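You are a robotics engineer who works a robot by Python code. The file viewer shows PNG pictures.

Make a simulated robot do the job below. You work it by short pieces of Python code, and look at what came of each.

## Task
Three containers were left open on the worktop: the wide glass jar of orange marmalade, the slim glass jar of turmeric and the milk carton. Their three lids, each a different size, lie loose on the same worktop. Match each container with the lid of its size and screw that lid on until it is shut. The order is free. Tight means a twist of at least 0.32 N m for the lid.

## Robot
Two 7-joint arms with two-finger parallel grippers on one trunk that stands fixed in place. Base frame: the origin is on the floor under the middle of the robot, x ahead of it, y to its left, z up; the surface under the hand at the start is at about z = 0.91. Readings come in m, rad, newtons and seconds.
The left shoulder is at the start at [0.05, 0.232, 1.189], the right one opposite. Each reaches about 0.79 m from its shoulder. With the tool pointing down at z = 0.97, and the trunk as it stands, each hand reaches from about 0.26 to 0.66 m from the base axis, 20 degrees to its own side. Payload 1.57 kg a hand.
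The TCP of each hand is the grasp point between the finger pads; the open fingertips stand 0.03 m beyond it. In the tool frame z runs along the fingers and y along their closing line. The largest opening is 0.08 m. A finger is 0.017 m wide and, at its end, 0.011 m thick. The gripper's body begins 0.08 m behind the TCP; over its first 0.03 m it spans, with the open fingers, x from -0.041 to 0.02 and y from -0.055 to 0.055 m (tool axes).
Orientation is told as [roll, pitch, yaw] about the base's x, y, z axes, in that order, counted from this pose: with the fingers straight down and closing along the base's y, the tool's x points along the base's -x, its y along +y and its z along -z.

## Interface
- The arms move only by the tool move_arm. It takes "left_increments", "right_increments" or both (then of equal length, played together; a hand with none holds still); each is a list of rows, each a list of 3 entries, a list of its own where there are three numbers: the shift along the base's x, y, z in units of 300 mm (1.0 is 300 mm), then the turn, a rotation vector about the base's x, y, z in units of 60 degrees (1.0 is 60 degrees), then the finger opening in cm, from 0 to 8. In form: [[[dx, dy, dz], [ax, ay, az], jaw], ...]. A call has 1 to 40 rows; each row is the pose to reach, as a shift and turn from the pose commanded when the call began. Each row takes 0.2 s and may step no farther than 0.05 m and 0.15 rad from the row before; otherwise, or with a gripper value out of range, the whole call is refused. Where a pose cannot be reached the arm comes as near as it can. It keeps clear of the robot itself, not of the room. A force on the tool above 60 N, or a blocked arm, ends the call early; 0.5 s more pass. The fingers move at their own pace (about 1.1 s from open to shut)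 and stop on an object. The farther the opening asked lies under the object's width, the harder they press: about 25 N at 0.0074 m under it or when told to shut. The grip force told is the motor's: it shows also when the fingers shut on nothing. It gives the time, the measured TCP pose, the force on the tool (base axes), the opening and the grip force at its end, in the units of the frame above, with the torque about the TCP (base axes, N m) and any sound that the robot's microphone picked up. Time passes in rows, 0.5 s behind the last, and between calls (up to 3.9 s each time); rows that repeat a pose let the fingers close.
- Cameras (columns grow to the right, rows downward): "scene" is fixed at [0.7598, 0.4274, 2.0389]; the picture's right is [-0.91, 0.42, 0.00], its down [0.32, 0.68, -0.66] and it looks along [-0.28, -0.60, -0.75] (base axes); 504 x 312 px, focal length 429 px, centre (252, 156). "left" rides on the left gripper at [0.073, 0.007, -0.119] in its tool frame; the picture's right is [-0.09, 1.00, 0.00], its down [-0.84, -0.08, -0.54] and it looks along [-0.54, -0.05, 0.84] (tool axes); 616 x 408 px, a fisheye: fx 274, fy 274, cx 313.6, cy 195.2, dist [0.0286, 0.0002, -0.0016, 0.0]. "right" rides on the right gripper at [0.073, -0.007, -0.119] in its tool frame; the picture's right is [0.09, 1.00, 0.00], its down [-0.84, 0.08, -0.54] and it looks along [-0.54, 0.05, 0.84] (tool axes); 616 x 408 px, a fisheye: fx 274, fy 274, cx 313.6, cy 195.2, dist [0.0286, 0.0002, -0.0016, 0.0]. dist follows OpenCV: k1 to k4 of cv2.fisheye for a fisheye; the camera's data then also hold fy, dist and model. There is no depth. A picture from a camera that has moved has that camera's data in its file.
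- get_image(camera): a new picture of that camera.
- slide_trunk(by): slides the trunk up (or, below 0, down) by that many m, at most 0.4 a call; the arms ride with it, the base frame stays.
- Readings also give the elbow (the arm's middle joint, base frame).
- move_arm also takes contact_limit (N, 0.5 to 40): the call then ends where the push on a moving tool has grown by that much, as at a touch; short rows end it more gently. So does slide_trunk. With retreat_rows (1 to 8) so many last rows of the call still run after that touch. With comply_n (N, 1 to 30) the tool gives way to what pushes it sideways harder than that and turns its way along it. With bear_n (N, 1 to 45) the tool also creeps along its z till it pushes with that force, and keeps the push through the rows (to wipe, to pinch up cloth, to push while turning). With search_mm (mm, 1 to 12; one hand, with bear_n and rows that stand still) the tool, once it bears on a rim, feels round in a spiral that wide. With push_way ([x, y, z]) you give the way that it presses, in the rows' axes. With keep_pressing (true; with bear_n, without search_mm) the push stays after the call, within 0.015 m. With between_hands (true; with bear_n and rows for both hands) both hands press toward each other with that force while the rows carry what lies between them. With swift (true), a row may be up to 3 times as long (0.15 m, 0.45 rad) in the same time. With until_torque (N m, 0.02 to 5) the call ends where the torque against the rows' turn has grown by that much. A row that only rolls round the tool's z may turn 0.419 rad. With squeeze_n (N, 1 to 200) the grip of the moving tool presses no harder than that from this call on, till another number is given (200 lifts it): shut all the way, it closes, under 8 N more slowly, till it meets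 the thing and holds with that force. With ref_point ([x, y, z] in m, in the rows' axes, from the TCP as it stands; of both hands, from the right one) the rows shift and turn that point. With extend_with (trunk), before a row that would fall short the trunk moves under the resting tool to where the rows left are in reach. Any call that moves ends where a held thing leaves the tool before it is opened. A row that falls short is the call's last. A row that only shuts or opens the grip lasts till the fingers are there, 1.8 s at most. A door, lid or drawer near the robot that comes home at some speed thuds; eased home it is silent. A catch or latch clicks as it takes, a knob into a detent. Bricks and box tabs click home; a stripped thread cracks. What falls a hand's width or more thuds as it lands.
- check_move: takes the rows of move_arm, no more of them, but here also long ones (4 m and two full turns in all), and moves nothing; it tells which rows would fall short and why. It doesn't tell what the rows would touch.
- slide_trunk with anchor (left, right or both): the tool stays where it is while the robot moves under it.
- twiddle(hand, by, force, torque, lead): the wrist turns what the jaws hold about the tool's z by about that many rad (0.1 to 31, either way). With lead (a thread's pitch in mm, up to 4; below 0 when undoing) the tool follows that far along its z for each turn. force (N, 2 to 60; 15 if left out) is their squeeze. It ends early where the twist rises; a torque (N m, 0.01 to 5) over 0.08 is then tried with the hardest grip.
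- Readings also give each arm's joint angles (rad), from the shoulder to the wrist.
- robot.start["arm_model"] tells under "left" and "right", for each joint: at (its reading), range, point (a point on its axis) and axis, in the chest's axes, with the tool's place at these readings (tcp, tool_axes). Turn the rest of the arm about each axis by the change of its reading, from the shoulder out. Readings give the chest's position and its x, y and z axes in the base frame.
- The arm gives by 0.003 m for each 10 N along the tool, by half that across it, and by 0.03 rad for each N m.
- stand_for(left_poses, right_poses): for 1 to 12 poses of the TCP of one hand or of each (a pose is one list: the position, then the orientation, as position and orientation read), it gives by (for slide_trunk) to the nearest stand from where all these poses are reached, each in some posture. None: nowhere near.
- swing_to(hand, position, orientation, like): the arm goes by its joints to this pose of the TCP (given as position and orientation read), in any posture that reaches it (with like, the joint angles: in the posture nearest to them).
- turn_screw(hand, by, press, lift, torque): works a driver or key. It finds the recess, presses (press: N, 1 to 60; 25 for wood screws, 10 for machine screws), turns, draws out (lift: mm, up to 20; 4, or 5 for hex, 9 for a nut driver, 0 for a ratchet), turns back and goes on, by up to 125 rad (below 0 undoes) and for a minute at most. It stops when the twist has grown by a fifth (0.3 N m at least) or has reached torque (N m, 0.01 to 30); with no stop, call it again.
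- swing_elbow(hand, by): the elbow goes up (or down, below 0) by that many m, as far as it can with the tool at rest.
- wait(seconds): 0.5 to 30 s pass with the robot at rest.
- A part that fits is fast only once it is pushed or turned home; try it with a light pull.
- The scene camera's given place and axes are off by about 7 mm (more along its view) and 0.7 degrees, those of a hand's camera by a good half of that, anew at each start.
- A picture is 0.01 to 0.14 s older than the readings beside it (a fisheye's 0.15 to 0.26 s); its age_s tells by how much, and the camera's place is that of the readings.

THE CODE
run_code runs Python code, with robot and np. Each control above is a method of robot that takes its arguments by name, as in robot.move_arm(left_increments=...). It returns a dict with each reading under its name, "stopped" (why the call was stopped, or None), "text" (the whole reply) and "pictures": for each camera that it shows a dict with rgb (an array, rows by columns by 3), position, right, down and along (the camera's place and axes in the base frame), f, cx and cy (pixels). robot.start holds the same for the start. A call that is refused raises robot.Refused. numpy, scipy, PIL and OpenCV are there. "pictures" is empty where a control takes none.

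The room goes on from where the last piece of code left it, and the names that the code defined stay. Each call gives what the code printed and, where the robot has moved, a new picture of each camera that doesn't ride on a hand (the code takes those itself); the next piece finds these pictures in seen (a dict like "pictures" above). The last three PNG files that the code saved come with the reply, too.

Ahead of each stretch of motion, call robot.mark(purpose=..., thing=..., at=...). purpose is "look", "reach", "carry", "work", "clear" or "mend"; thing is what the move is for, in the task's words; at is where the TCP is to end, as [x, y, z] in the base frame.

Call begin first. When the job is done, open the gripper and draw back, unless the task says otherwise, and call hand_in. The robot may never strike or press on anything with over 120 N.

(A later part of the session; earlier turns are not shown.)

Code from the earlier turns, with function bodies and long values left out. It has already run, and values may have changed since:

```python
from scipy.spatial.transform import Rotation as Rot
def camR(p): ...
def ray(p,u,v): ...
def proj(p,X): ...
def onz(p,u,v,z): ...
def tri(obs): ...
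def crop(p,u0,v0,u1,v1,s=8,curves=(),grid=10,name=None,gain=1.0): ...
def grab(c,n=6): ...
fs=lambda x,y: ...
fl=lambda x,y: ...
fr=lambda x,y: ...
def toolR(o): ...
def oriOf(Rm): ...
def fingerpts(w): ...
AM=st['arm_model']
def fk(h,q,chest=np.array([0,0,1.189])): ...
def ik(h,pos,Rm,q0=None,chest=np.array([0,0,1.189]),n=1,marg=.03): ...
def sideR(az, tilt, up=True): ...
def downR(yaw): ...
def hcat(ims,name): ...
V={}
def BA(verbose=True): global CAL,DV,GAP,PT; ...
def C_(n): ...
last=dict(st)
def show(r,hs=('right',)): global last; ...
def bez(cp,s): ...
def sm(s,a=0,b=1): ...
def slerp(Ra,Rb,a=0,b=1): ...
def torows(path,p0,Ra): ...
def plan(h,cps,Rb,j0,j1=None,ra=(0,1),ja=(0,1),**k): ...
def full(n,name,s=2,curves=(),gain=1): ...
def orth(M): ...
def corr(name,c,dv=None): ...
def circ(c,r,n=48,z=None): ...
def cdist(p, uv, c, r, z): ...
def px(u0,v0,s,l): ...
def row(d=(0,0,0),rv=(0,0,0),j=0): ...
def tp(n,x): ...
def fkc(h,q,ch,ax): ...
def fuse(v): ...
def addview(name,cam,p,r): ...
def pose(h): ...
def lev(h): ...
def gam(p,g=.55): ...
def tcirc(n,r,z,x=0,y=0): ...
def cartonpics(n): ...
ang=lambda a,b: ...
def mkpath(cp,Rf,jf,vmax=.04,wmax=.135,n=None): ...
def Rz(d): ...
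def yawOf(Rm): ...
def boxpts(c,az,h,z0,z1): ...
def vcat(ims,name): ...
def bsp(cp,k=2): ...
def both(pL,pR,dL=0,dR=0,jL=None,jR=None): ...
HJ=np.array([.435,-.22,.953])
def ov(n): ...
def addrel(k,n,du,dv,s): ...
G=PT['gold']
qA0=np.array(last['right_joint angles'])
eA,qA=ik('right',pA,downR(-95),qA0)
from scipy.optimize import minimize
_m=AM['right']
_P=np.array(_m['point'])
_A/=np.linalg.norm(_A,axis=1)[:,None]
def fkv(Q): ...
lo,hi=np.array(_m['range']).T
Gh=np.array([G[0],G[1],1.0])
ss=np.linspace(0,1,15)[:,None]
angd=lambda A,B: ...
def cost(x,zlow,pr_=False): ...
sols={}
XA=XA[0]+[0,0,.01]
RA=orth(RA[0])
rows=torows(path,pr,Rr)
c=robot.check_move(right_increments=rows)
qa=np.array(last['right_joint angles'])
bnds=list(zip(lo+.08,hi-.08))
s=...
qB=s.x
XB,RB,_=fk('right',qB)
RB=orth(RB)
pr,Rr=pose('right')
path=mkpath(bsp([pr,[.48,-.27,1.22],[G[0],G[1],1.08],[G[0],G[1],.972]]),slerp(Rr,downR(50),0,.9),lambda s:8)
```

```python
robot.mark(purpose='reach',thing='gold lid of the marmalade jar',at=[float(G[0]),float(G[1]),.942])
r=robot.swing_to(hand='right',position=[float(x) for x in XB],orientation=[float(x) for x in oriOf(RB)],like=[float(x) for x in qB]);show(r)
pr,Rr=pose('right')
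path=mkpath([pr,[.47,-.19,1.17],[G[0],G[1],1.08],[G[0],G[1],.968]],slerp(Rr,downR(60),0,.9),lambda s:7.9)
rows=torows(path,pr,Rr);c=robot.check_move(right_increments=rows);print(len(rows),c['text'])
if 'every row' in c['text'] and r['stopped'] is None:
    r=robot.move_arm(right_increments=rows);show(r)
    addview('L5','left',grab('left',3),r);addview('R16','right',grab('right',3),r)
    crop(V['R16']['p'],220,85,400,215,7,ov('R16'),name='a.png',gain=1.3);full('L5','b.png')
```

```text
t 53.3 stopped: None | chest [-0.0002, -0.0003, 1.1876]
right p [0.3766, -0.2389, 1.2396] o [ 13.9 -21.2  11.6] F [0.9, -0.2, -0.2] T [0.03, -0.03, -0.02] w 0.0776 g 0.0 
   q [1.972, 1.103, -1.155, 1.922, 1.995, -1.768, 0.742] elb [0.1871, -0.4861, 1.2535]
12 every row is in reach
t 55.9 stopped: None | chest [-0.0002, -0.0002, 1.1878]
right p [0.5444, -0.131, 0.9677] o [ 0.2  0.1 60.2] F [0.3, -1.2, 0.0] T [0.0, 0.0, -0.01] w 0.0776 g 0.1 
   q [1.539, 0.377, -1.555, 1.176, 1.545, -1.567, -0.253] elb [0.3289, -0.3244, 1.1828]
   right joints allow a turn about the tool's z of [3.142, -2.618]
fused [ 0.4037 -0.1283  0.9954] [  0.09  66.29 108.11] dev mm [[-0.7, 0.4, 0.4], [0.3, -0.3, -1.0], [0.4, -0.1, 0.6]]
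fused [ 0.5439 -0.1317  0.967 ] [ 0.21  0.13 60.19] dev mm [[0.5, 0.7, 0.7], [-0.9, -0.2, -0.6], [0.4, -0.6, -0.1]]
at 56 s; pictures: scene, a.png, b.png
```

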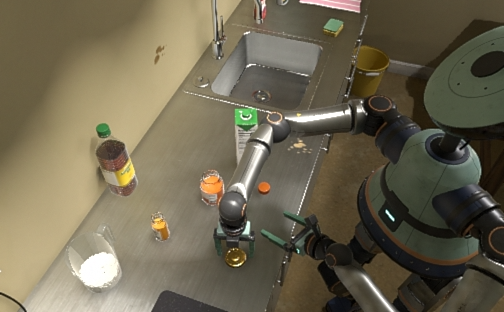

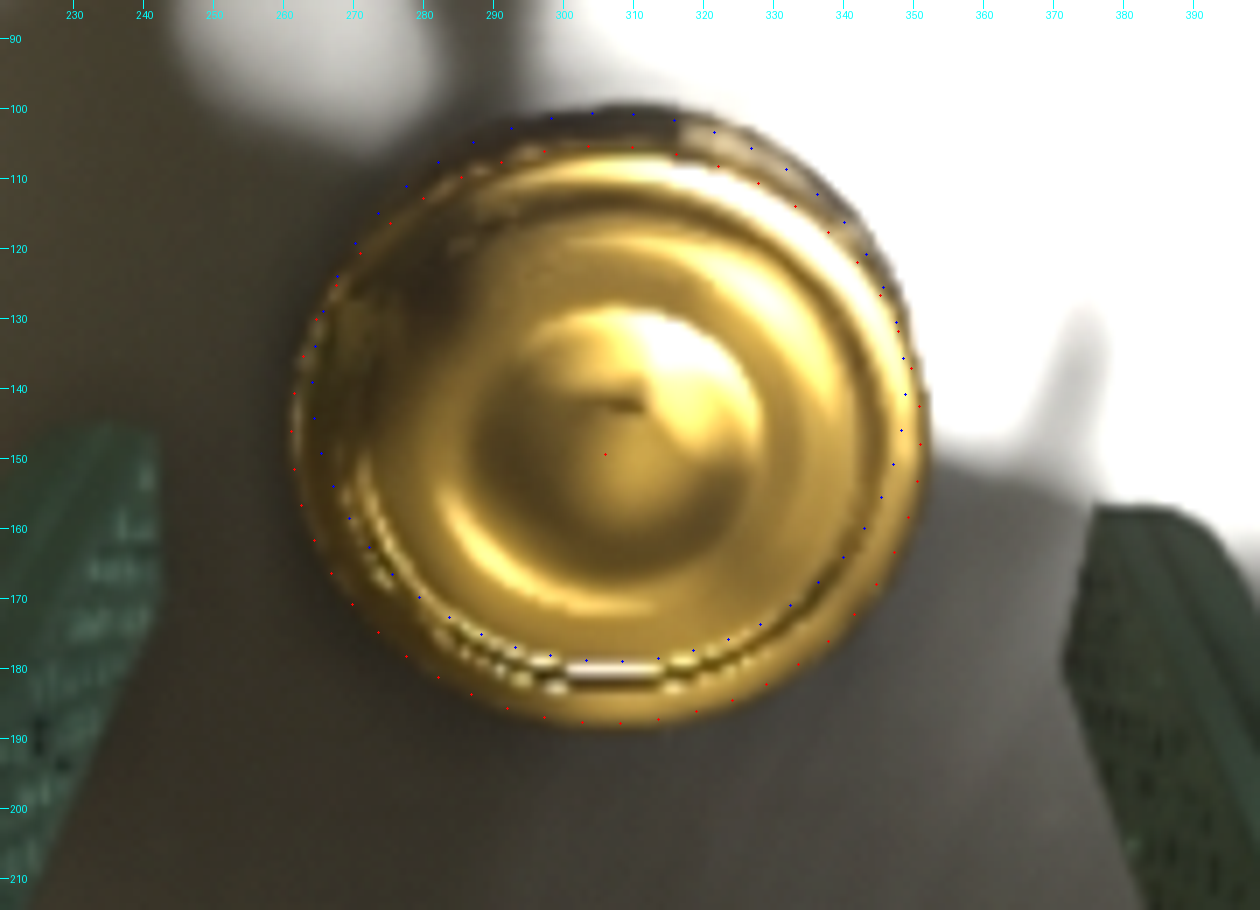

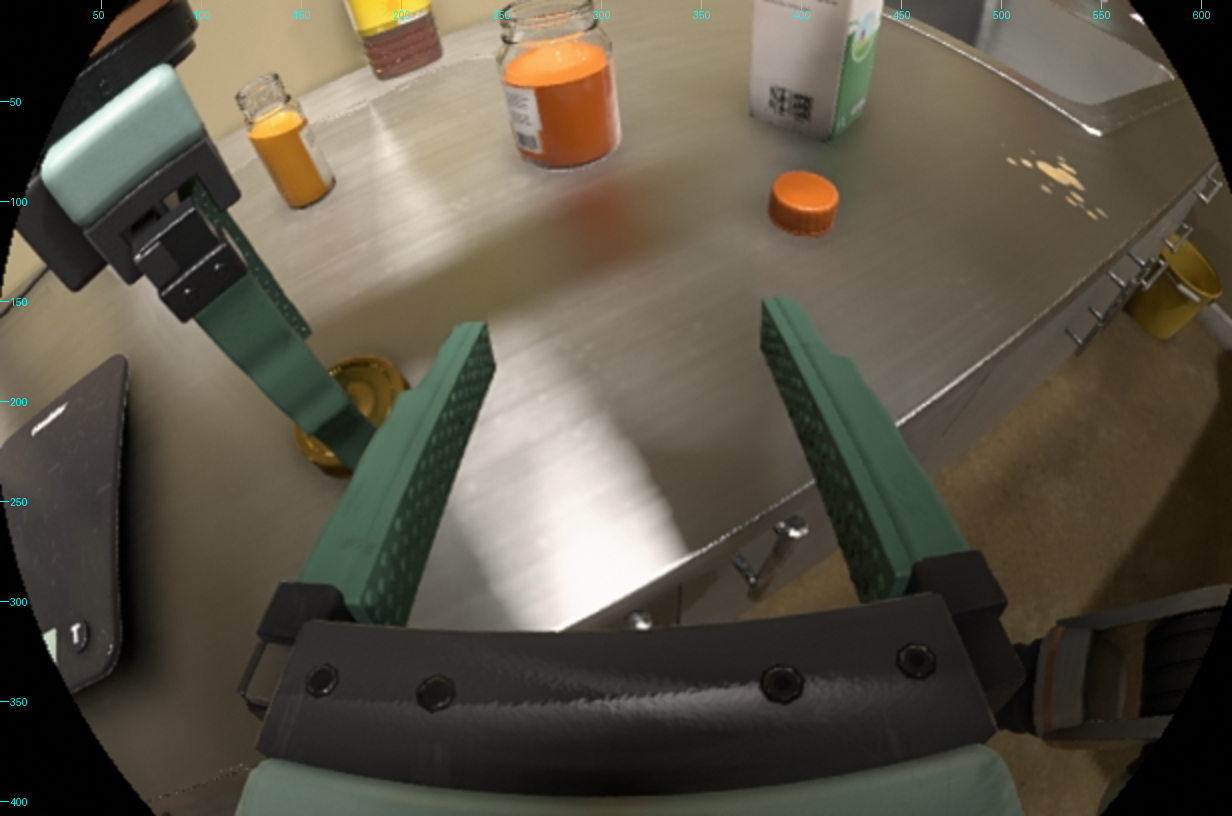

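```python
Gm=onz(C_('R16'),*(proj(C_('R16'),G)[0]+[.6,-.4]),G[2]);print(Gm)
rows,path=plan('right',[[Gm[0],Gm[1],.955],[Gm[0],Gm[1],.942]],downR(60),7.75,7.2,vmax=.015)
r=robot.move_arm(right_increments=rows);show(r)
addview('R17','right',grab('right',3),r)
n='R17';h=V[n]['tcp'][2]-.91
crop(gam(V[n]['p'],.7),230,100,390,225,8,[(tcirc(n,.030,h),'red'),(tcirc(n,.0293,h-.0118),'cyan')],name='a.png')
```

```text
[ 0.544  -0.1342  0.9223]
t 57.3 stopped: None | chest [-0.0002, -0.0003, 1.1878]
right p [0.5442, -0.1367, 0.9426] o [ 0.2  0.1 60.2] F [-0.7, 0.1, -0.1] T [0.0, -0.02, -0.01] w 0.0726 g 0.1 
   q [1.494, 0.386, -1.564, 1.173, 1.515, -1.525, -0.262] elb [0.3294, -0.3226, 1.1675]
   right joints allow a turn about the tool's z of [3.142, -2.618]
fused [ 0.5439 -0.1368  0.942 ] [ 0.1   0.09 60.16] dev mm [[0.3, 0.1, 0.6], [-0.2, -0.2, -0.5], [-0.2, 0.1, -0.1]]
at 57 s; pictures: scene, a.png
```

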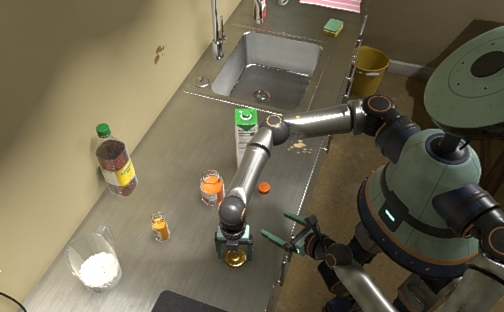

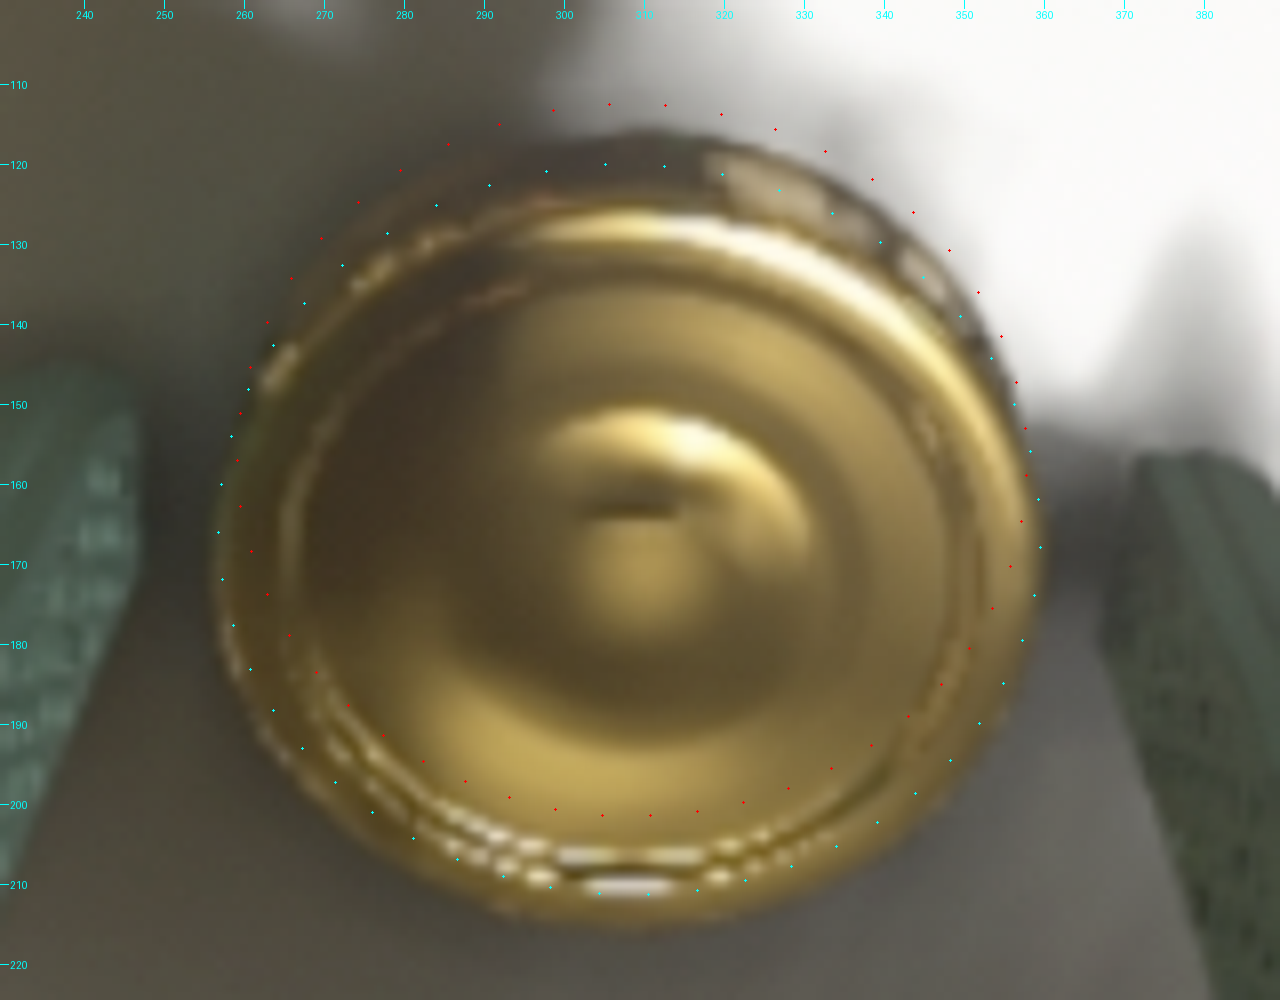

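```python
r=robot.move_arm(right_increments=[row((.001,.0016,0),j=6.7),row((.001,.0017,0),j=6.7)]);show(r)
addview('R18','right',grab('right',3),r)
n='R18';h=V[n]['tcp'][2]-.91
crop(gam(V[n]['p'],.7),230,100,390,225,8,[(tcirc(n,.030,h),'red'),(tcirc(n,.0293,h-.0118),'cyan')],name='a.png')
```

```text
t 57.9 stopped: None | chest [-0.0002, -0.0003, 1.1878]
right p [0.5456, -0.1362, 0.9424] o [-0.3  0.1 60.2] F [-0.1, -0.3, 1.0] T [-0.01, 0.0, -0.01] w 0.0674 g 0.1 
   q [1.496, 0.382, -1.566, 1.173, 1.508, -1.522, -0.257] elb [0.3292, -0.3223, 1.1685]
   right joints allow a turn about the tool's z of [3.316, -2.618]
fused [ 0.5454 -0.1358  0.9424] [-0.41  0.06 60.16] dev mm [[0.2, -0.4, 0.0], [-0.3, -0.2, -0.4], [0.1, 0.6, 0.4]]
at 58 s; pictures: scene, a.png
```

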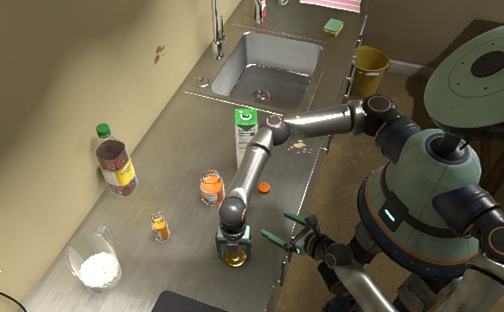

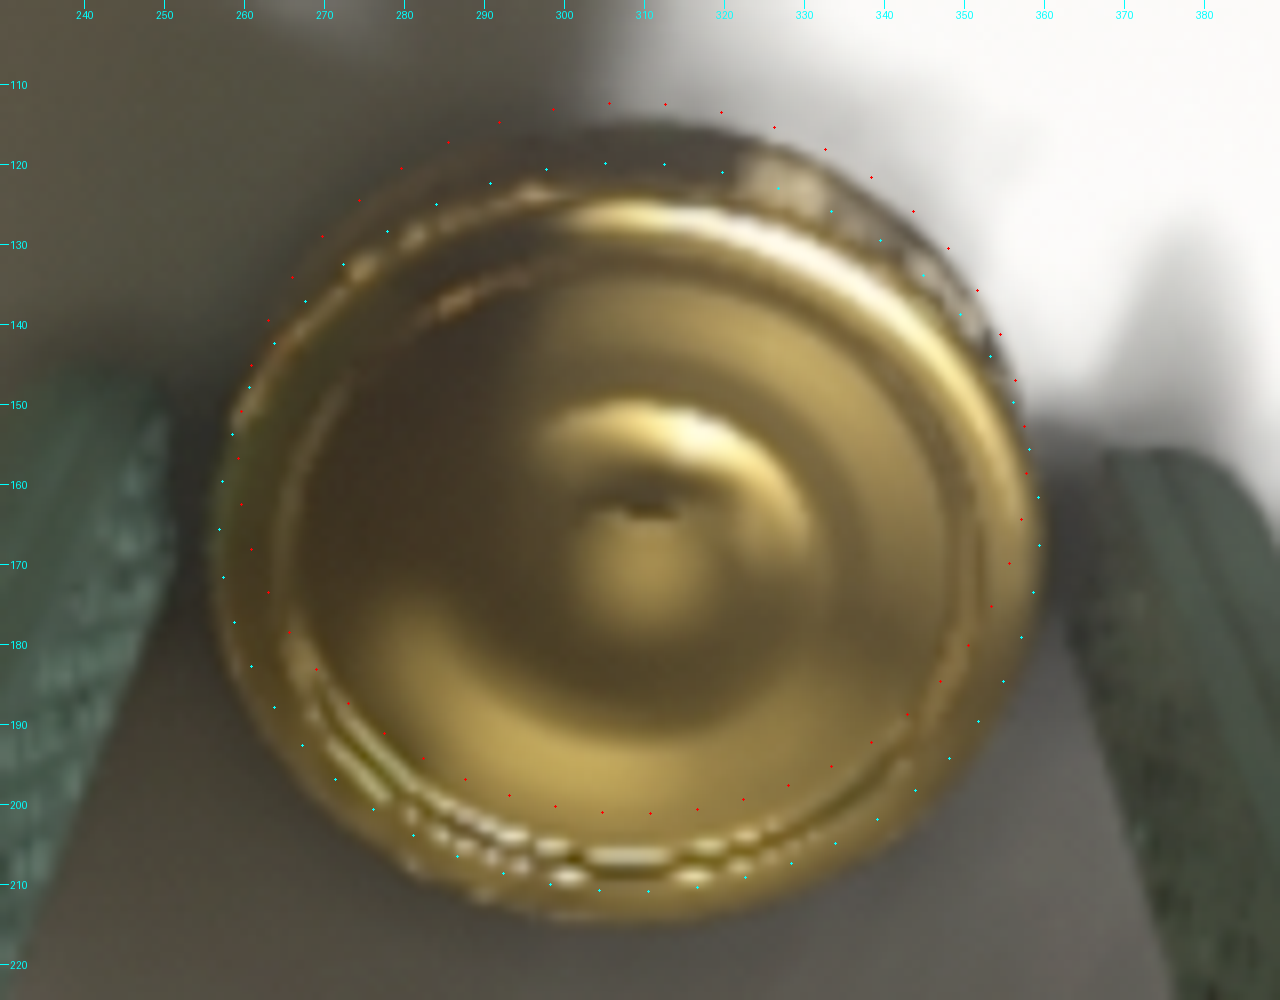

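```python
r=robot.move_arm(right_increments=[row((-.0002,.0013,0),j=6.7),row((-.0002,.0013,0),j=0)]);show(r)
addview('R19','right',grab('right',3),r)
n='R19';h=V[n]['tcp'][2]-.91
crop(gam(V[n]['p'],.7),230,100,390,225,8,[(tcirc(n,.030,h),'red'),(tcirc(n,.0293,h-.0118),'cyan')],name='a.png')
```

```text
t 59.0 stopped: None | chest [-0.0002, -0.0003, 1.1878]
right p [0.5438, -0.1349, 0.9419] o [-0.3  0.1 60.2] F [0.0, 0.4, 0.4] T [0.0, 0.01, 0.03] w 0.0596 g 25.1 
   q [1.496, 0.379, -1.566, 1.175, 1.508, -1.522, -0.253] elb [0.3281, -0.3224, 1.1678]
   right joints allow a turn about the tool's z of [3.316, -2.618]
fused [ 0.5445 -0.1345  0.942 ] [-0.4   0.03 60.18] dev mm [[-0.7, -0.4, -0.1], [-0.1, 0.5, 0.1], [0.8, -0.1, 0.1]]
at 59 s; pictures: scene, a.png
```

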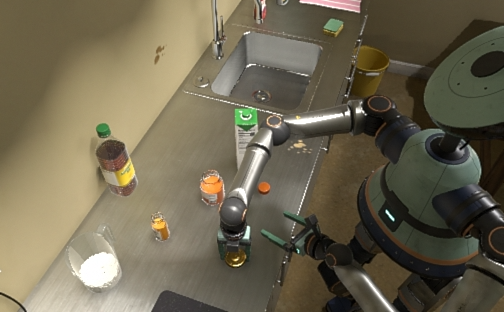

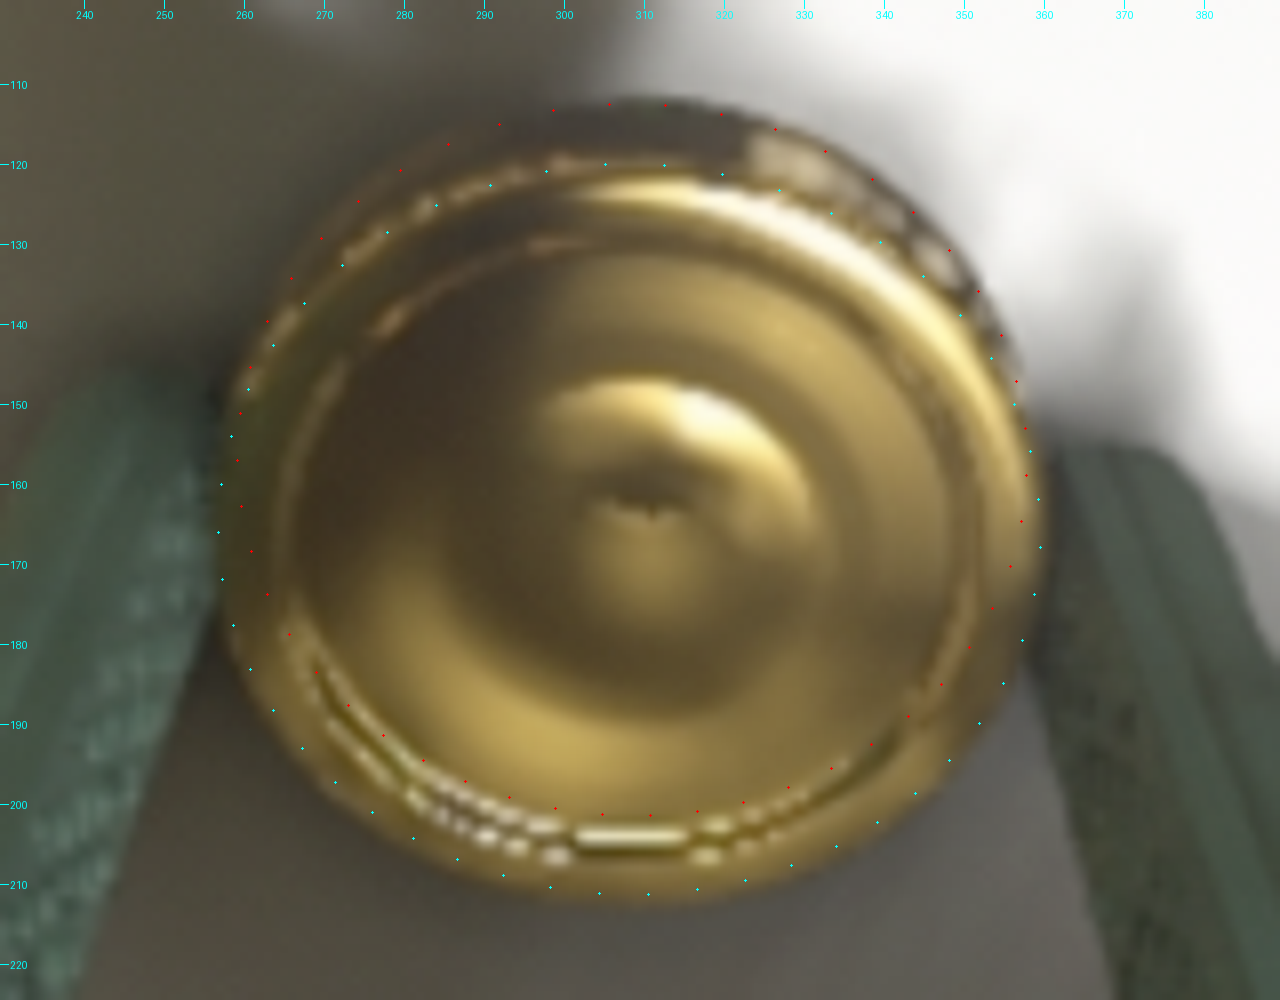

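```python
def simpath(path,q,sub=2):
    Q=[]
    for p_,R_,_ in path:
        for it in range(4):
            E=np.vstack([q,q+np.eye(7)*1e-5]);X,Rm,_=fkv(E)
            Jm=np.c_[(X[1:]-X[0]),Rot.from_matrix(Rm[1:]@Rm[0].T).as_rotvec()].T/1e-5
            e=np.r_[p_-X[0],Rot.from_matrix(R_@Rm[0].T).as_rotvec()]
            q=q+np.linalg.pinv(Jm)@e*(.5 if it==0 else 1)
        Q.append(q)
    return np.array(Q)
def clear_carton(Q):
    X,Rm,J=fkv(Q);out=[]
    for x,Rr_,j in zip(X,Rm,J):
        sph=[(j[3]+(j[5]-j[3])*s,.048 if s==0 else .038) for s in np.linspace(0,1,12)]+[(j[1]+(j[3]-j[1])*s,.048) for s in np.linspace(.3,1,5)]
        sph+=[(x+Rr_@np.array(a),b) for a,b in[((0,0,-.17),.04),((0,0,-.135),.04),((-.02,0,-.1),.025),((0,.04,-.1),.022),((0,-.04,-.1),.022),((.08,-.007,-.13),.02),((0,.045,.025),.01),((0,-.045,.025),.01),((0,.045,-.03),.012),((0,-.045,-.03),.012)]]
        ds=[]
        for c,rad in sph:
            l=Rz(22)@(c-[.3635,-.4464,1.028]);ds.append(np.linalg.norm(np.maximum(np.abs(l)-[.034,.034,.119],0))-rad)
        out.append(min(ds))
    return np.array(out),J[:,3]
qsw=np.array([1.972,1.103,-1.155,1.922,1.995,-1.768,0.742]);a,b,_=fk('right',qsw)
print('test',simpath(mkpath([a,[.47,-.19,1.17],[G[0],G[1],1.08],[G[0],G[1],.968]],slerp(orth(b),downR(60),0,.9),lambda s:0),qsw)[-1],'was [1.539, 0.377, -1.555, 1.176, 1.545, -1.567, -0.253]')
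M=PT['marm_top'];pr,Rr=pose('right')
rows,path=plan('right',[pr+[0,0,.1],[.525,-.29,1.11],[M[0],M[1],1.068]],downR(165),0)
Q=simpath(path+[(np.r_[M[:2],1.035],downR(165),0)],np.array(last['right_joint angles']));print(np.c_[clear_carton(Q)].round(3),Q[-1])
print([(np.linalg.norm(p_[:2]-M[:2]).round(3),p_[2].round(3)) for p_,_,_ in path])
print(robot.check_move(right_increments=rows))
```

```text
test [ 1.5393  0.3828 -1.554   1.1775  1.5418 -1.5641 -0.2528] was [1.539, 0.377, -1.555, 1.176, 1.545, -1.567, -0.253]
[[ 0.035  0.33  -0.324  1.171]
 [ 0.035  0.33  -0.326  1.178]
 [ 0.035  0.328 -0.332  1.188]
 [ 0.034  0.325 -0.34   1.196]
 [ 0.033  0.321 -0.349  1.203]
 [ 0.033  0.316 -0.359  1.21 ]
 [ 0.035  0.309 -0.37   1.215]
 [ 0.038  0.303 -0.382  1.219]
 [ 0.042  0.295 -0.393  1.222]
 [ 0.045  0.288 -0.403  1.224]
 [ 0.048  0.28  -0.413  1.225]
 [ 0.05   0.273 -0.422  1.225]
 [ 0.051  0.266 -0.431  1.224]
 [ 0.052  0.259 -0.438  1.222]
 [ 0.051  0.254 -0.443  1.22 ]
 [ 0.049  0.252 -0.445  1.218]
 [ 0.049  0.252 -0.445  1.218]
 [ 0.032  0.249 -0.449  1.205]] [ 1.6435  0.8935 -1.4945  1.2611  1.5737 -1.7112 -2.5104]
[(np.float64(0.232), np.float64(0.949)), (np.float64(0.23), np.float64(0.964)), (np.float64(0.223), np.float64(0.984)), (np.float64(0.213), np.float64(1.002)), (np.float64(0.2), np.float64(1.018)), (np.float64(0.184), np.float64(1.033)), (np.float64(0.166), np.float64(1.046)), (np.float64(0.146), np.float64(1.058)), (np.float64(0.126), np.float64(1.067)), (np.float64(0.104), np.float64(1.074)), (np.float64(0.083), np.float64(1.078)), (np.float64(0.061), np.float64(1.081)), (np.float64(0.041), np.float64(1.08)), (np.float64(0.022), np.float64(1.077)), (np.float64(0.007), np.float64(1.072)), (np.float64(0.001), np.float64(1.068)), (np.float64(0.0), np.float64(1.068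))]
{'stopped': None, 'text': 'every row is in reach', 'every row is in reach': '', 'pictures': {}}
at 59 s; pictures: scene
```

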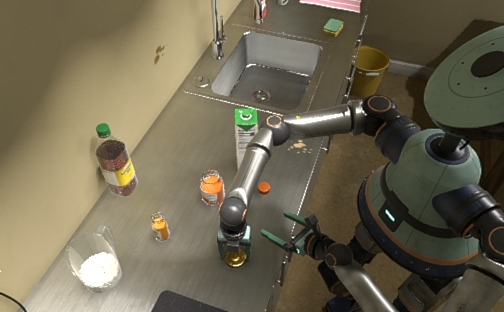

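```python
robot.mark(purpose='carry',thing='gold lid to the marmalade jar',at=[float(M[0]),float(M[1]),1.037])
path=mkpath([pr,pr+[0,0,.1],[.525,-.29,1.11],[M[0],M[1],1.058]],slerp(Rr,downR(165),0,.95),lambda s:0);rows=torows(path,pr,Rr)
r=robot.move_arm(right_increments=rows);show(r)
addview('L6','left',grab('left',3),r);addview('R20','right',grab('right',3),r)
def marmpics(nr,nl):
    h=.032
    crop(gam(V[nr]['p'],.8),230,70,390,225,7,[(tcirc(nr,.030,h),'red'),(proj(C_(nr),circ(M,.027)),'lime'),(proj(C_(nr),circ(M,.0365,z=.974)),'lime'),(tcirc(nr,.027,V[nr]['tcp'][2]-M[2]),'blue'),(tcirc(nr,.0365,V[nr]['tcp'][2]-.974),'blue')],name='a.png')
    ps=grab('scene',3)
    hcat([crop(V[nl]['p'],230,0,325,90,8,ov(nl),grid=5),crop(ps,188,150,236,212,12,grid=5,gain=1.2)],'b.png')
marmpics('R20','L6')
```

```text
t 62.8 stopped: None | chest [-0.0002, -0.0003, 1.1882]
right p [0.5202, -0.3645, 1.06] o [  0.1  -0.3 164.6] F [0.2, -0.2, 0.1] T [-0.03, 0.03, -0.01] w 0.0596 g 24.9 
   q [1.688, 0.873, -1.48, 1.234, 1.581, -1.77, -2.506] elb [0.2518, -0.4489, 1.2097]
   right joints allow a turn about the tool's z of [5.411, -0.349]
fused [ 0.4038 -0.1283  0.9951] [  0.1   66.26 108.14] dev mm [[-0.8, 0.4, 0.7], [0.6, -0.2, -1.4], [0.2, -0.2, 0.7]]
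fused [ 0.5205 -0.3646  1.0591] [  0.17  -0.21 164.52] dev mm [[-0.3, 0.1, 0.9], [-0.2, 0.1, 0.3], [0.5, -0.2, -1.2]]
at 63 s; pictures: scene, a.png, b.png
```

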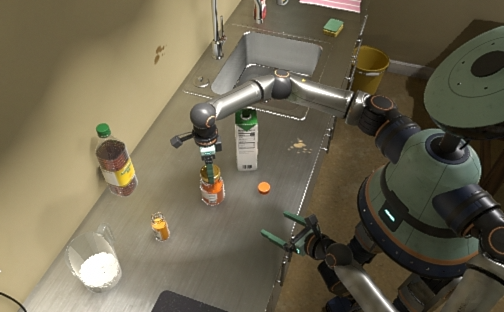

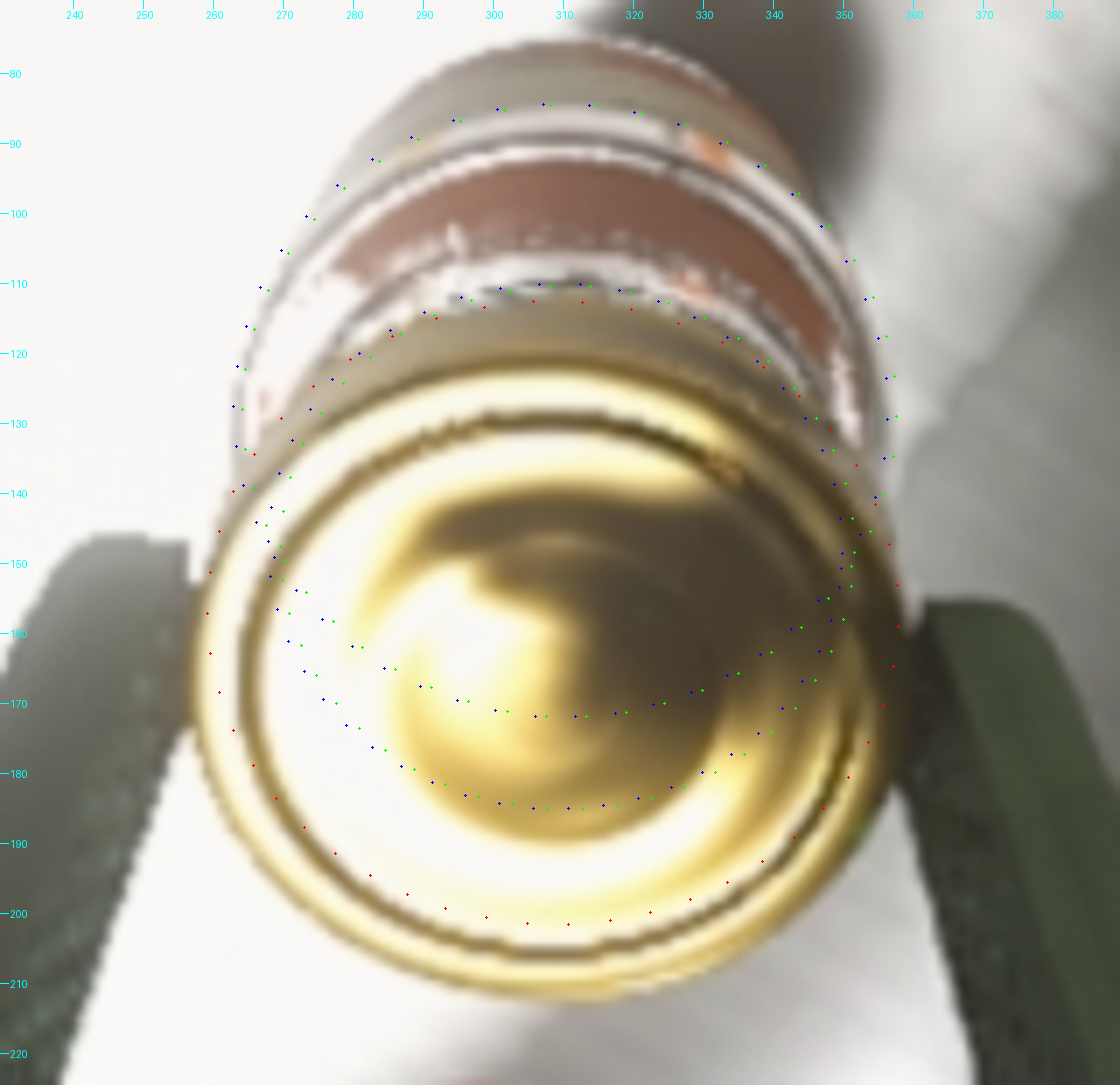

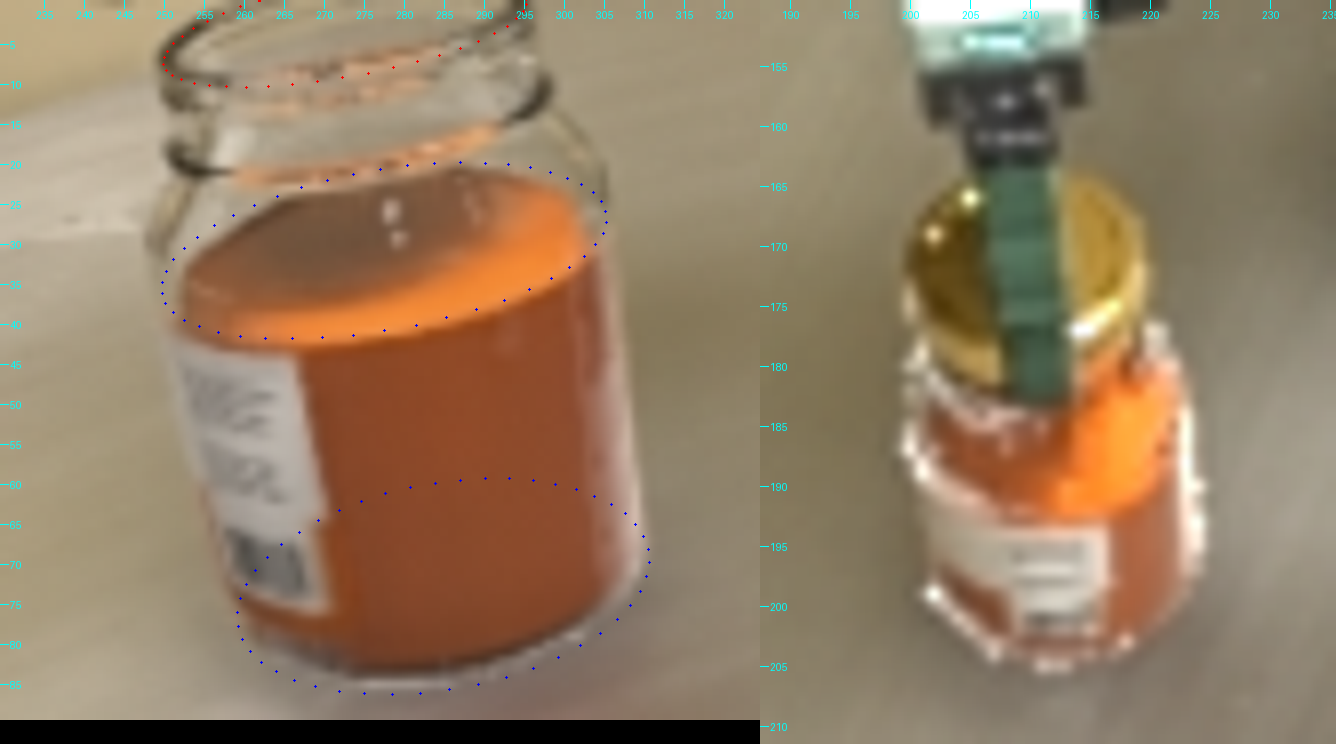

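```python
p=C_('R20');pr,Rr=pose('right')
e=[onz(p,u,v,z) for (u,v),z in zip(px(230,70,7,[(230,430),(893,450),(580,39)]),(.977,.977,.913))]
print([Rr.T@(x-pr) for x in e])
rv=lev('right')*.5
rows=[row((0,0,-z*1e-3),rv) for z in [4,8.5,12,14]+list(np.arange(15,27,.9))]
r=robot.move_arm(right_increments=rows,contact_limit=2.5);show(r)
addview('L7','left',grab('left',3),r);addview('R21','right',grab('right',3),r)
marmpics('R21','L7')
```

```text
[array([-0.0017, -0.0364,  0.082 ]), array([0.0022, 0.0367, 0.0822]), array([ 0.0346, -0.0011,  0.146 ])]
t 66.0 stopped: stopped in row 13 (right hand): the force on the tool changed by as much as was asked; the commanded pose now lies on the row's line, as far along as the tool got | chest [-0.0003, -0.0004, 1.1882]
right p [0.5198, -0.365, 1.0388] o [  0.2   0.  164.9] F [-0.6, -0.3, -1.1] T [0.03, -0.02, 0.0] w 0.0596 g 24.8 
   q [1.644, 0.888, -1.482, 1.258, 1.571, -1.726, -2.506] elb [0.2516, -0.4493, 1.2064]
   right joints allow a turn about the tool's z of [5.411, -0.349]
   stopped in row 13 (right hand) the force on the tool changed by as much as was asked; the commanded pose now lies on the row's line, as far along as the tool got
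fused [ 0.4038 -0.1283  0.9951] [  0.09  66.26 108.13] dev mm [[-0.8, 0.4, 0.7], [0.6, -0.2, -1.4], [0.2, -0.2, 0.7]]
fused [ 0.5203 -0.365   1.038 ] [  0.11  -0.13 164.9 ] dev mm [[-0.5, -0.0, 0.8], [-0.8, 0.4, 0.1], [1.3, -0.4, -0.9]]
at 66 s; pictures: scene, a.png, b.png
```

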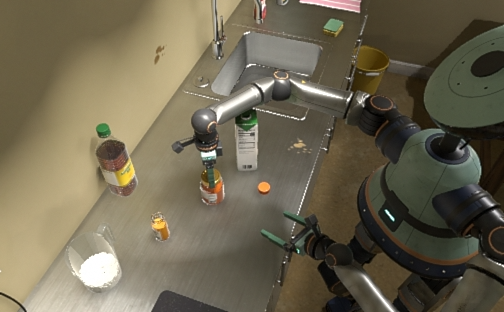

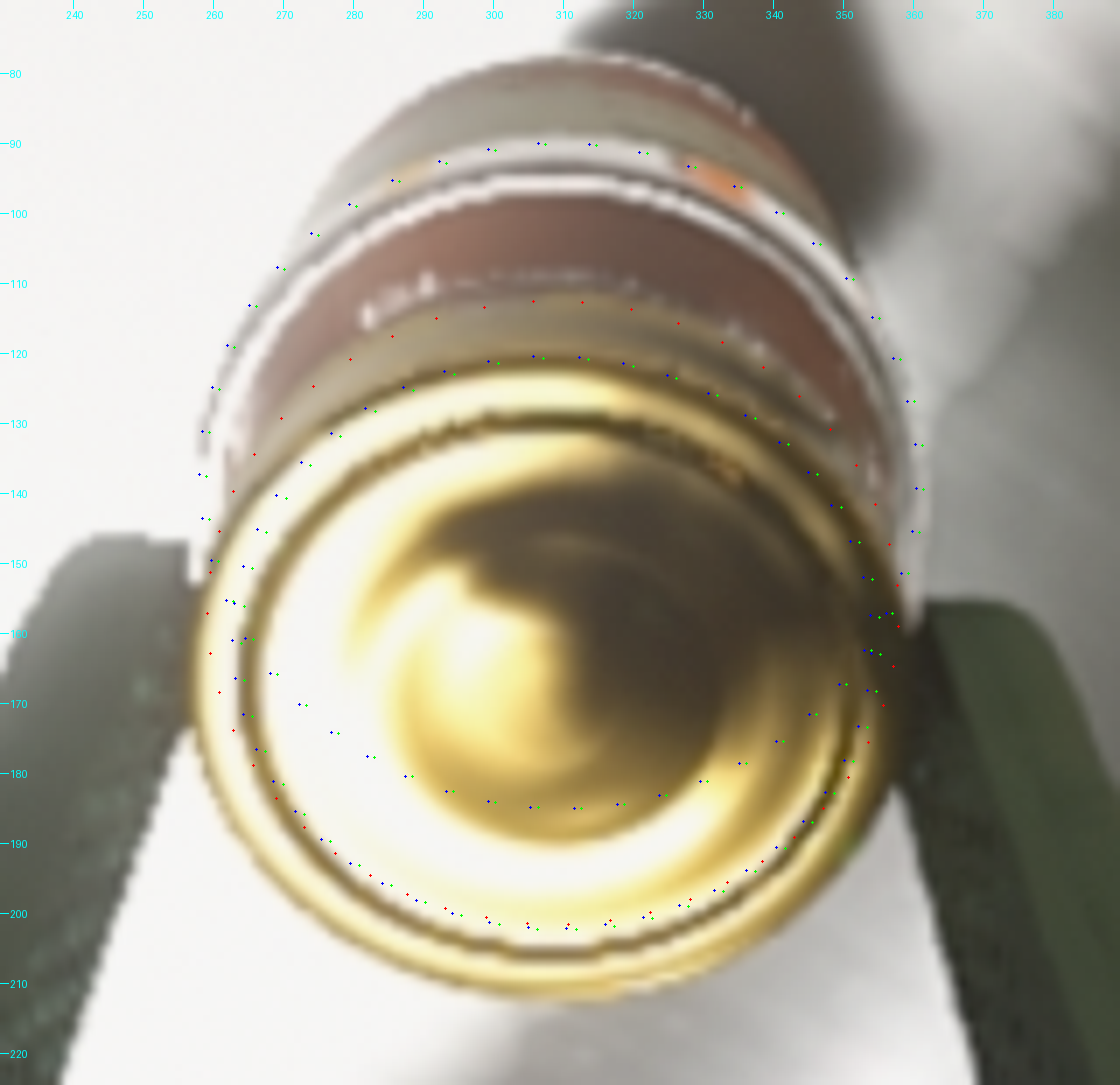

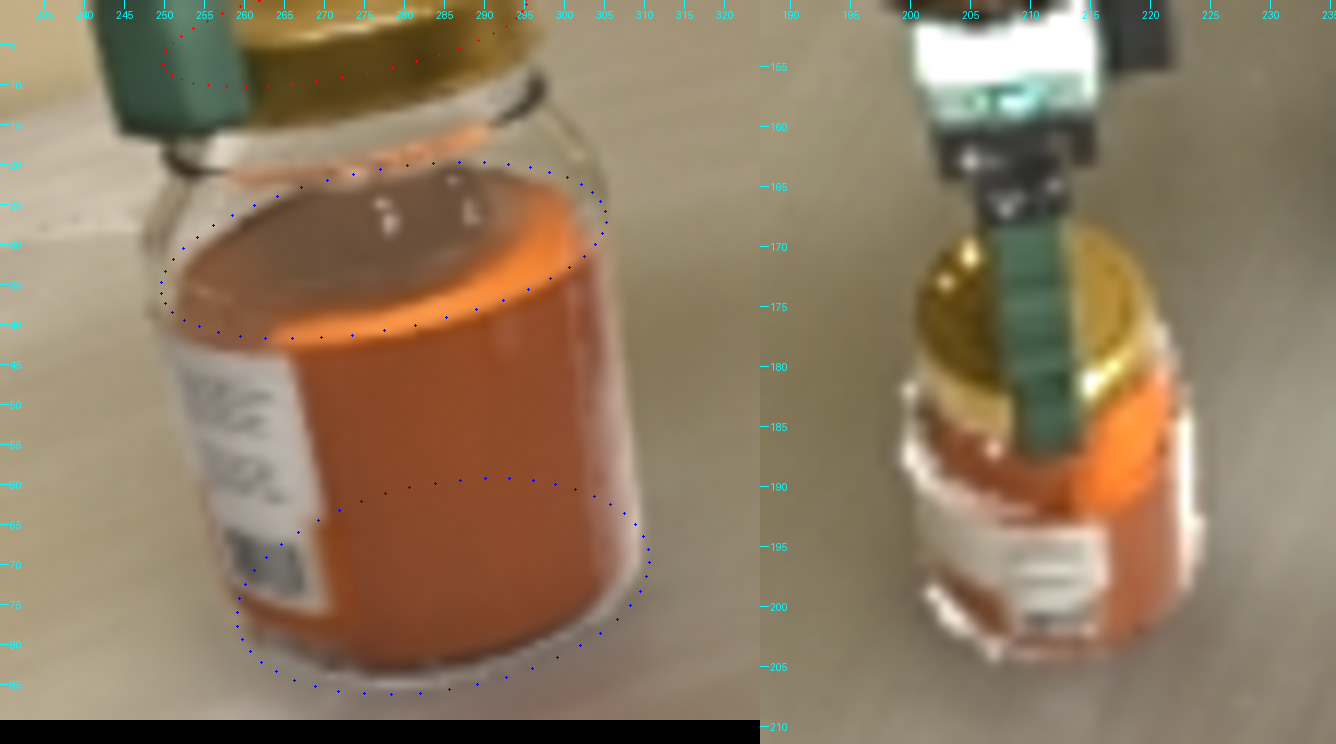

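```python
pr,Rr=pose('right');MARM0=pr.copy()
angs=[0,3]+list(np.arange(9,244,8.35))+[248,250,250.3]
Q=simpath([(pr-[0,0,.002],Rz(-a)@Rr,0) for a in angs],np.array(last['right_joint angles']));cl=clear_carton(Q)[0];print(cl.round(3),Q[-1])
if cl.min()>.02:
    robot.mark(purpose='work',thing='screw the gold lid onto the marmalade jar',at=[float(pr[0]),float(pr[1]),1.036])
    r=robot.move_arm(right_increments=[row(rv=(0,0,-a)) for a in angs],bear_n=7,until_torque=.15);show(r)
    addview('L8','left',grab('left',3),r);addview('R22','right',grab('right',3),r)
    marmpics('R22','L8')
```

```text
[0.032 0.032 0.032 0.032 0.032 0.031 0.031 0.031 0.031 0.031 0.031 0.031
 0.031 0.031 0.031 0.031 0.031 0.031 0.031 0.031 0.031 0.031 0.031 0.031
 0.031 0.031 0.031 0.031 0.031 0.031 0.031 0.031 0.031 0.031] [ 1.6377  0.8914 -1.4816  1.2625  1.5654 -1.7169  1.8629]
t 73.1 stopped: None | chest [-0.0006, -0.0001, 1.1883]
right p [0.5206, -0.3648, 1.0353] o [ -0.1  -0.1 -85.1] F [0.5, -1.6, 7.7] T [-0.19, 0.22, 0.02] w 0.0596 g 25.3 
   q [1.484, 0.866, -1.222, 1.257, 1.424, -1.824, 1.848] elb [0.2568, -0.4454, 1.1761]
   right joints allow a turn about the tool's z of [1.047, -4.712]
fused [ 0.4037 -0.1283  0.9954] [  0.07  66.25 108.14] dev mm [[-1.0, 0.6, 0.6], [0.4, -0.1, -1.4], [0.5, -0.5, 0.8]]
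fused [ 0.5201 -0.3652  1.0355] [ -0.12  -0.14 -85.14] dev mm [[0.5, 0.4, -0.2], [-0.2, -0.0, -0.0], [-0.3, -0.4, 0.2]]
at 73 s; pictures: scene, a.png, b.png
```

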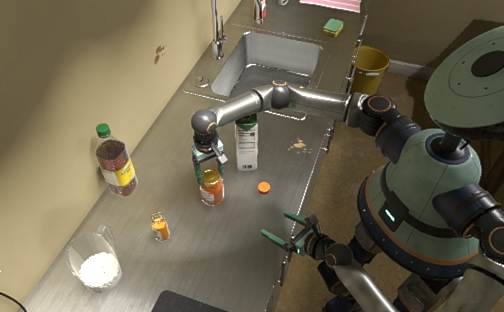

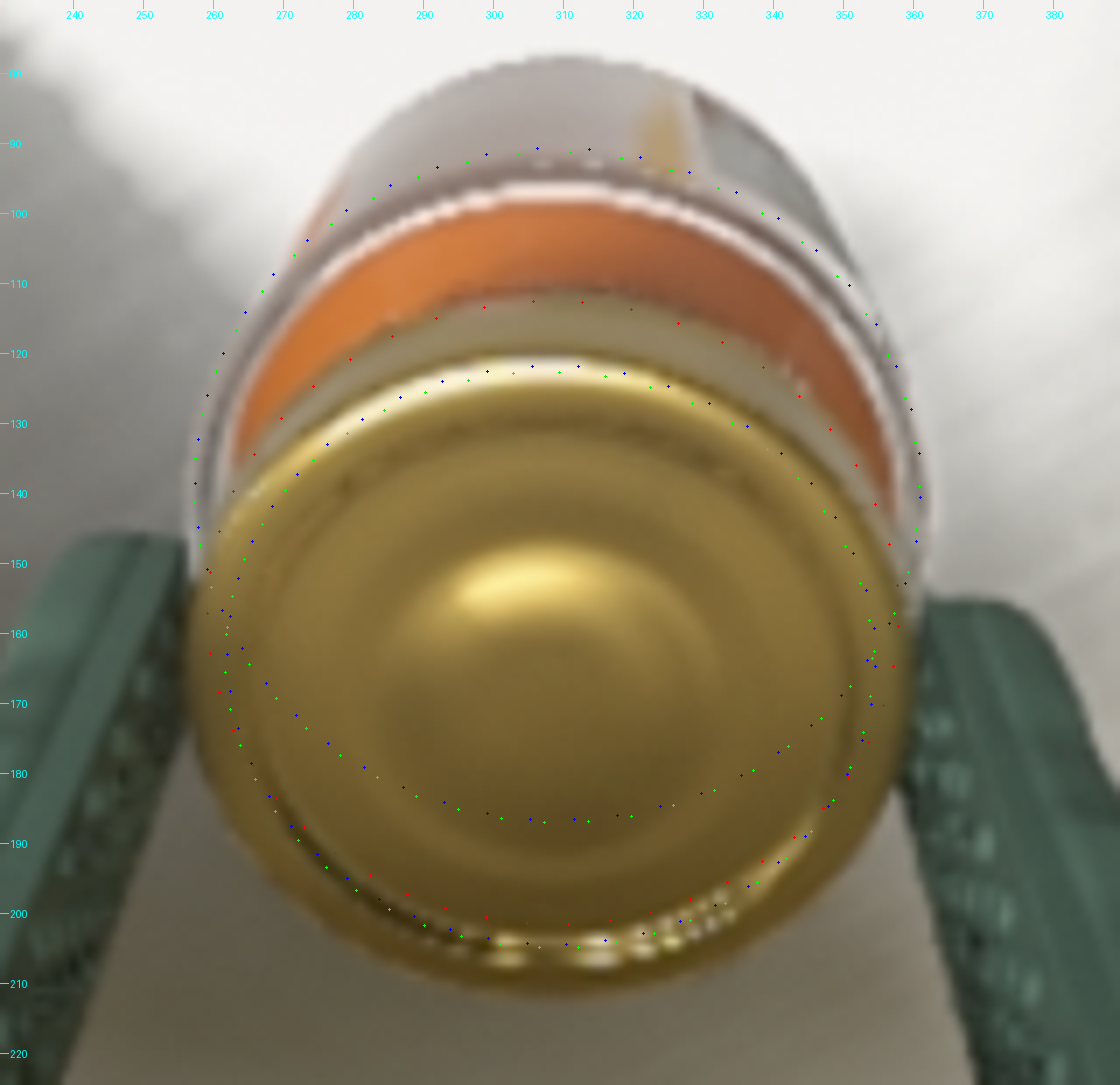

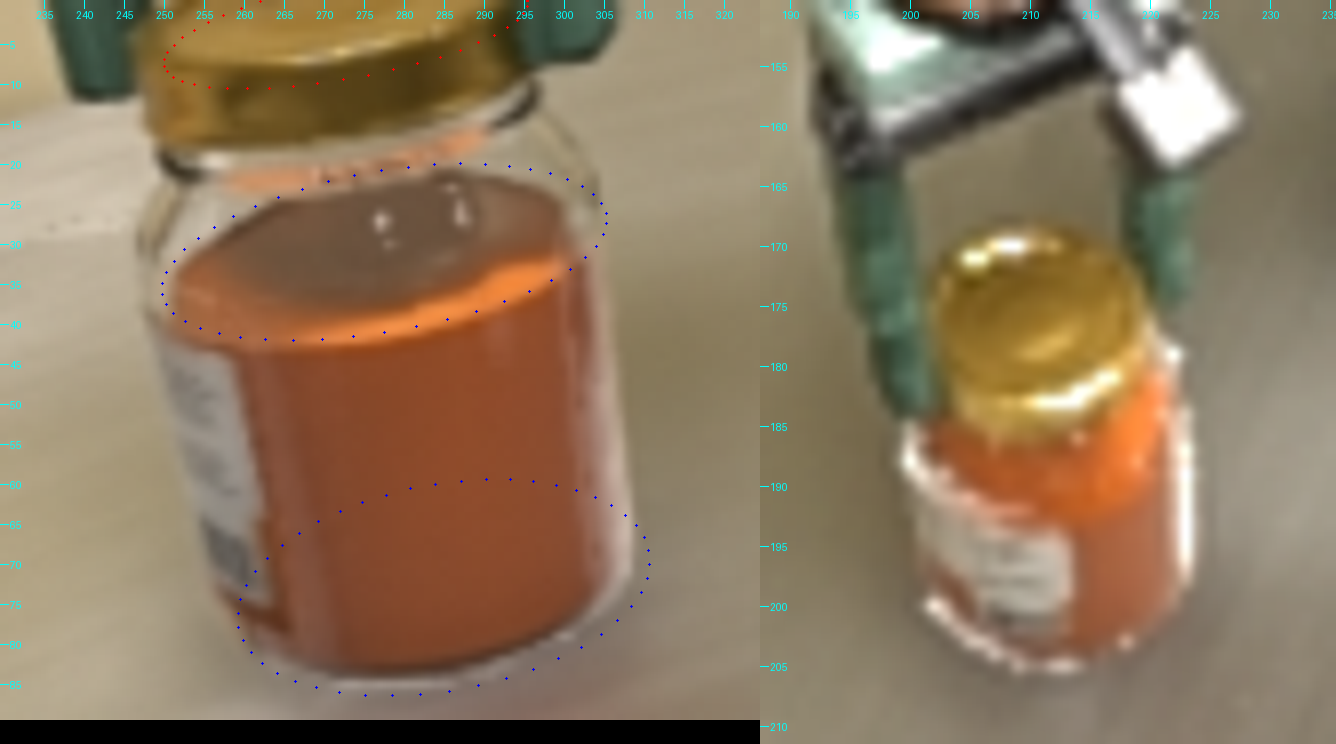

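```python
print('clear now',clear_carton(np.array([last['right_joint angles']]))[0])
robot.mark(purpose='carry',thing='marmalade jar to the left hand, to be held for tightening',at=[float(HJ[0]),float(HJ[1]),1.036])
rv=lev('right')
r=robot.move_arm(right_increments=[row((0,0,z*1e-3)) for z in (3,8,14,18)]);show(r)
addview('L9','left',grab('left',3),r)
full('L9','a.png')
pr,Rr=pose('right')
path=mkpath([pr,pr+[-.02,.04,.012],[HJ[0],HJ[1],1.065],[HJ[0],HJ[1],1.0385]],slerp(Rr,downR(yawOf(Rr)+55),0,.9),lambda s:0,vmax=.03)
rows=torows(path,pr,Rr)
Q=simpath(path,np.array(last['right_joint angles']));print(np.c_[clear_carton(Q)].round(3),Q[-1])
print(robot.check_move(right_increments=rows)['text'])
```

```text
clear now [0.0122]
t 74.4 stopped: None | chest [0.0002, -0.0006, 1.1882]
right p [0.5206, -0.3657, 1.0489] o [  0.1   0.1 -85.2] F [0.3, -0.3, -4.6] T [0.0, -0.01, 0.06] w 0.0596 g 24.6 
   q [1.506, 0.862, -1.208, 1.253, 1.429, -1.854, 1.852] elb [0.2557, -0.4429, 1.1844]
   right joints allow a turn about the tool's z of [1.047, -4.712]
fused [ 0.4041 -0.1285  0.9952] [  0.13  66.22 108.17] dev mm [[-0.8, 0.4, 0.6], [1.0, -0.2, -1.0], [-0.2, -0.2, 0.4]]
[[ 0.019  0.256 -0.444  1.183]
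 [ 0.021  0.255 -0.445  1.183]
 [ 0.023  0.254 -0.446  1.182]
 [ 0.024  0.254 -0.446  1.181]
 [ 0.026  0.255 -0.445  1.18 ]
 [ 0.025  0.257 -0.442  1.179]
 [ 0.023  0.26  -0.439  1.177]
 [ 0.021  0.263 -0.436  1.175]
 [ 0.02   0.264 -0.435  1.172]
 [ 0.019  0.264 -0.434  1.169]
 [ 0.019  0.264 -0.435  1.169]] [ 1.4436  0.8194 -1.2051  1.8088  1.5489 -1.8555  1.4981]
every row is in reach
at 74 s; pictures: scene, a.png
```

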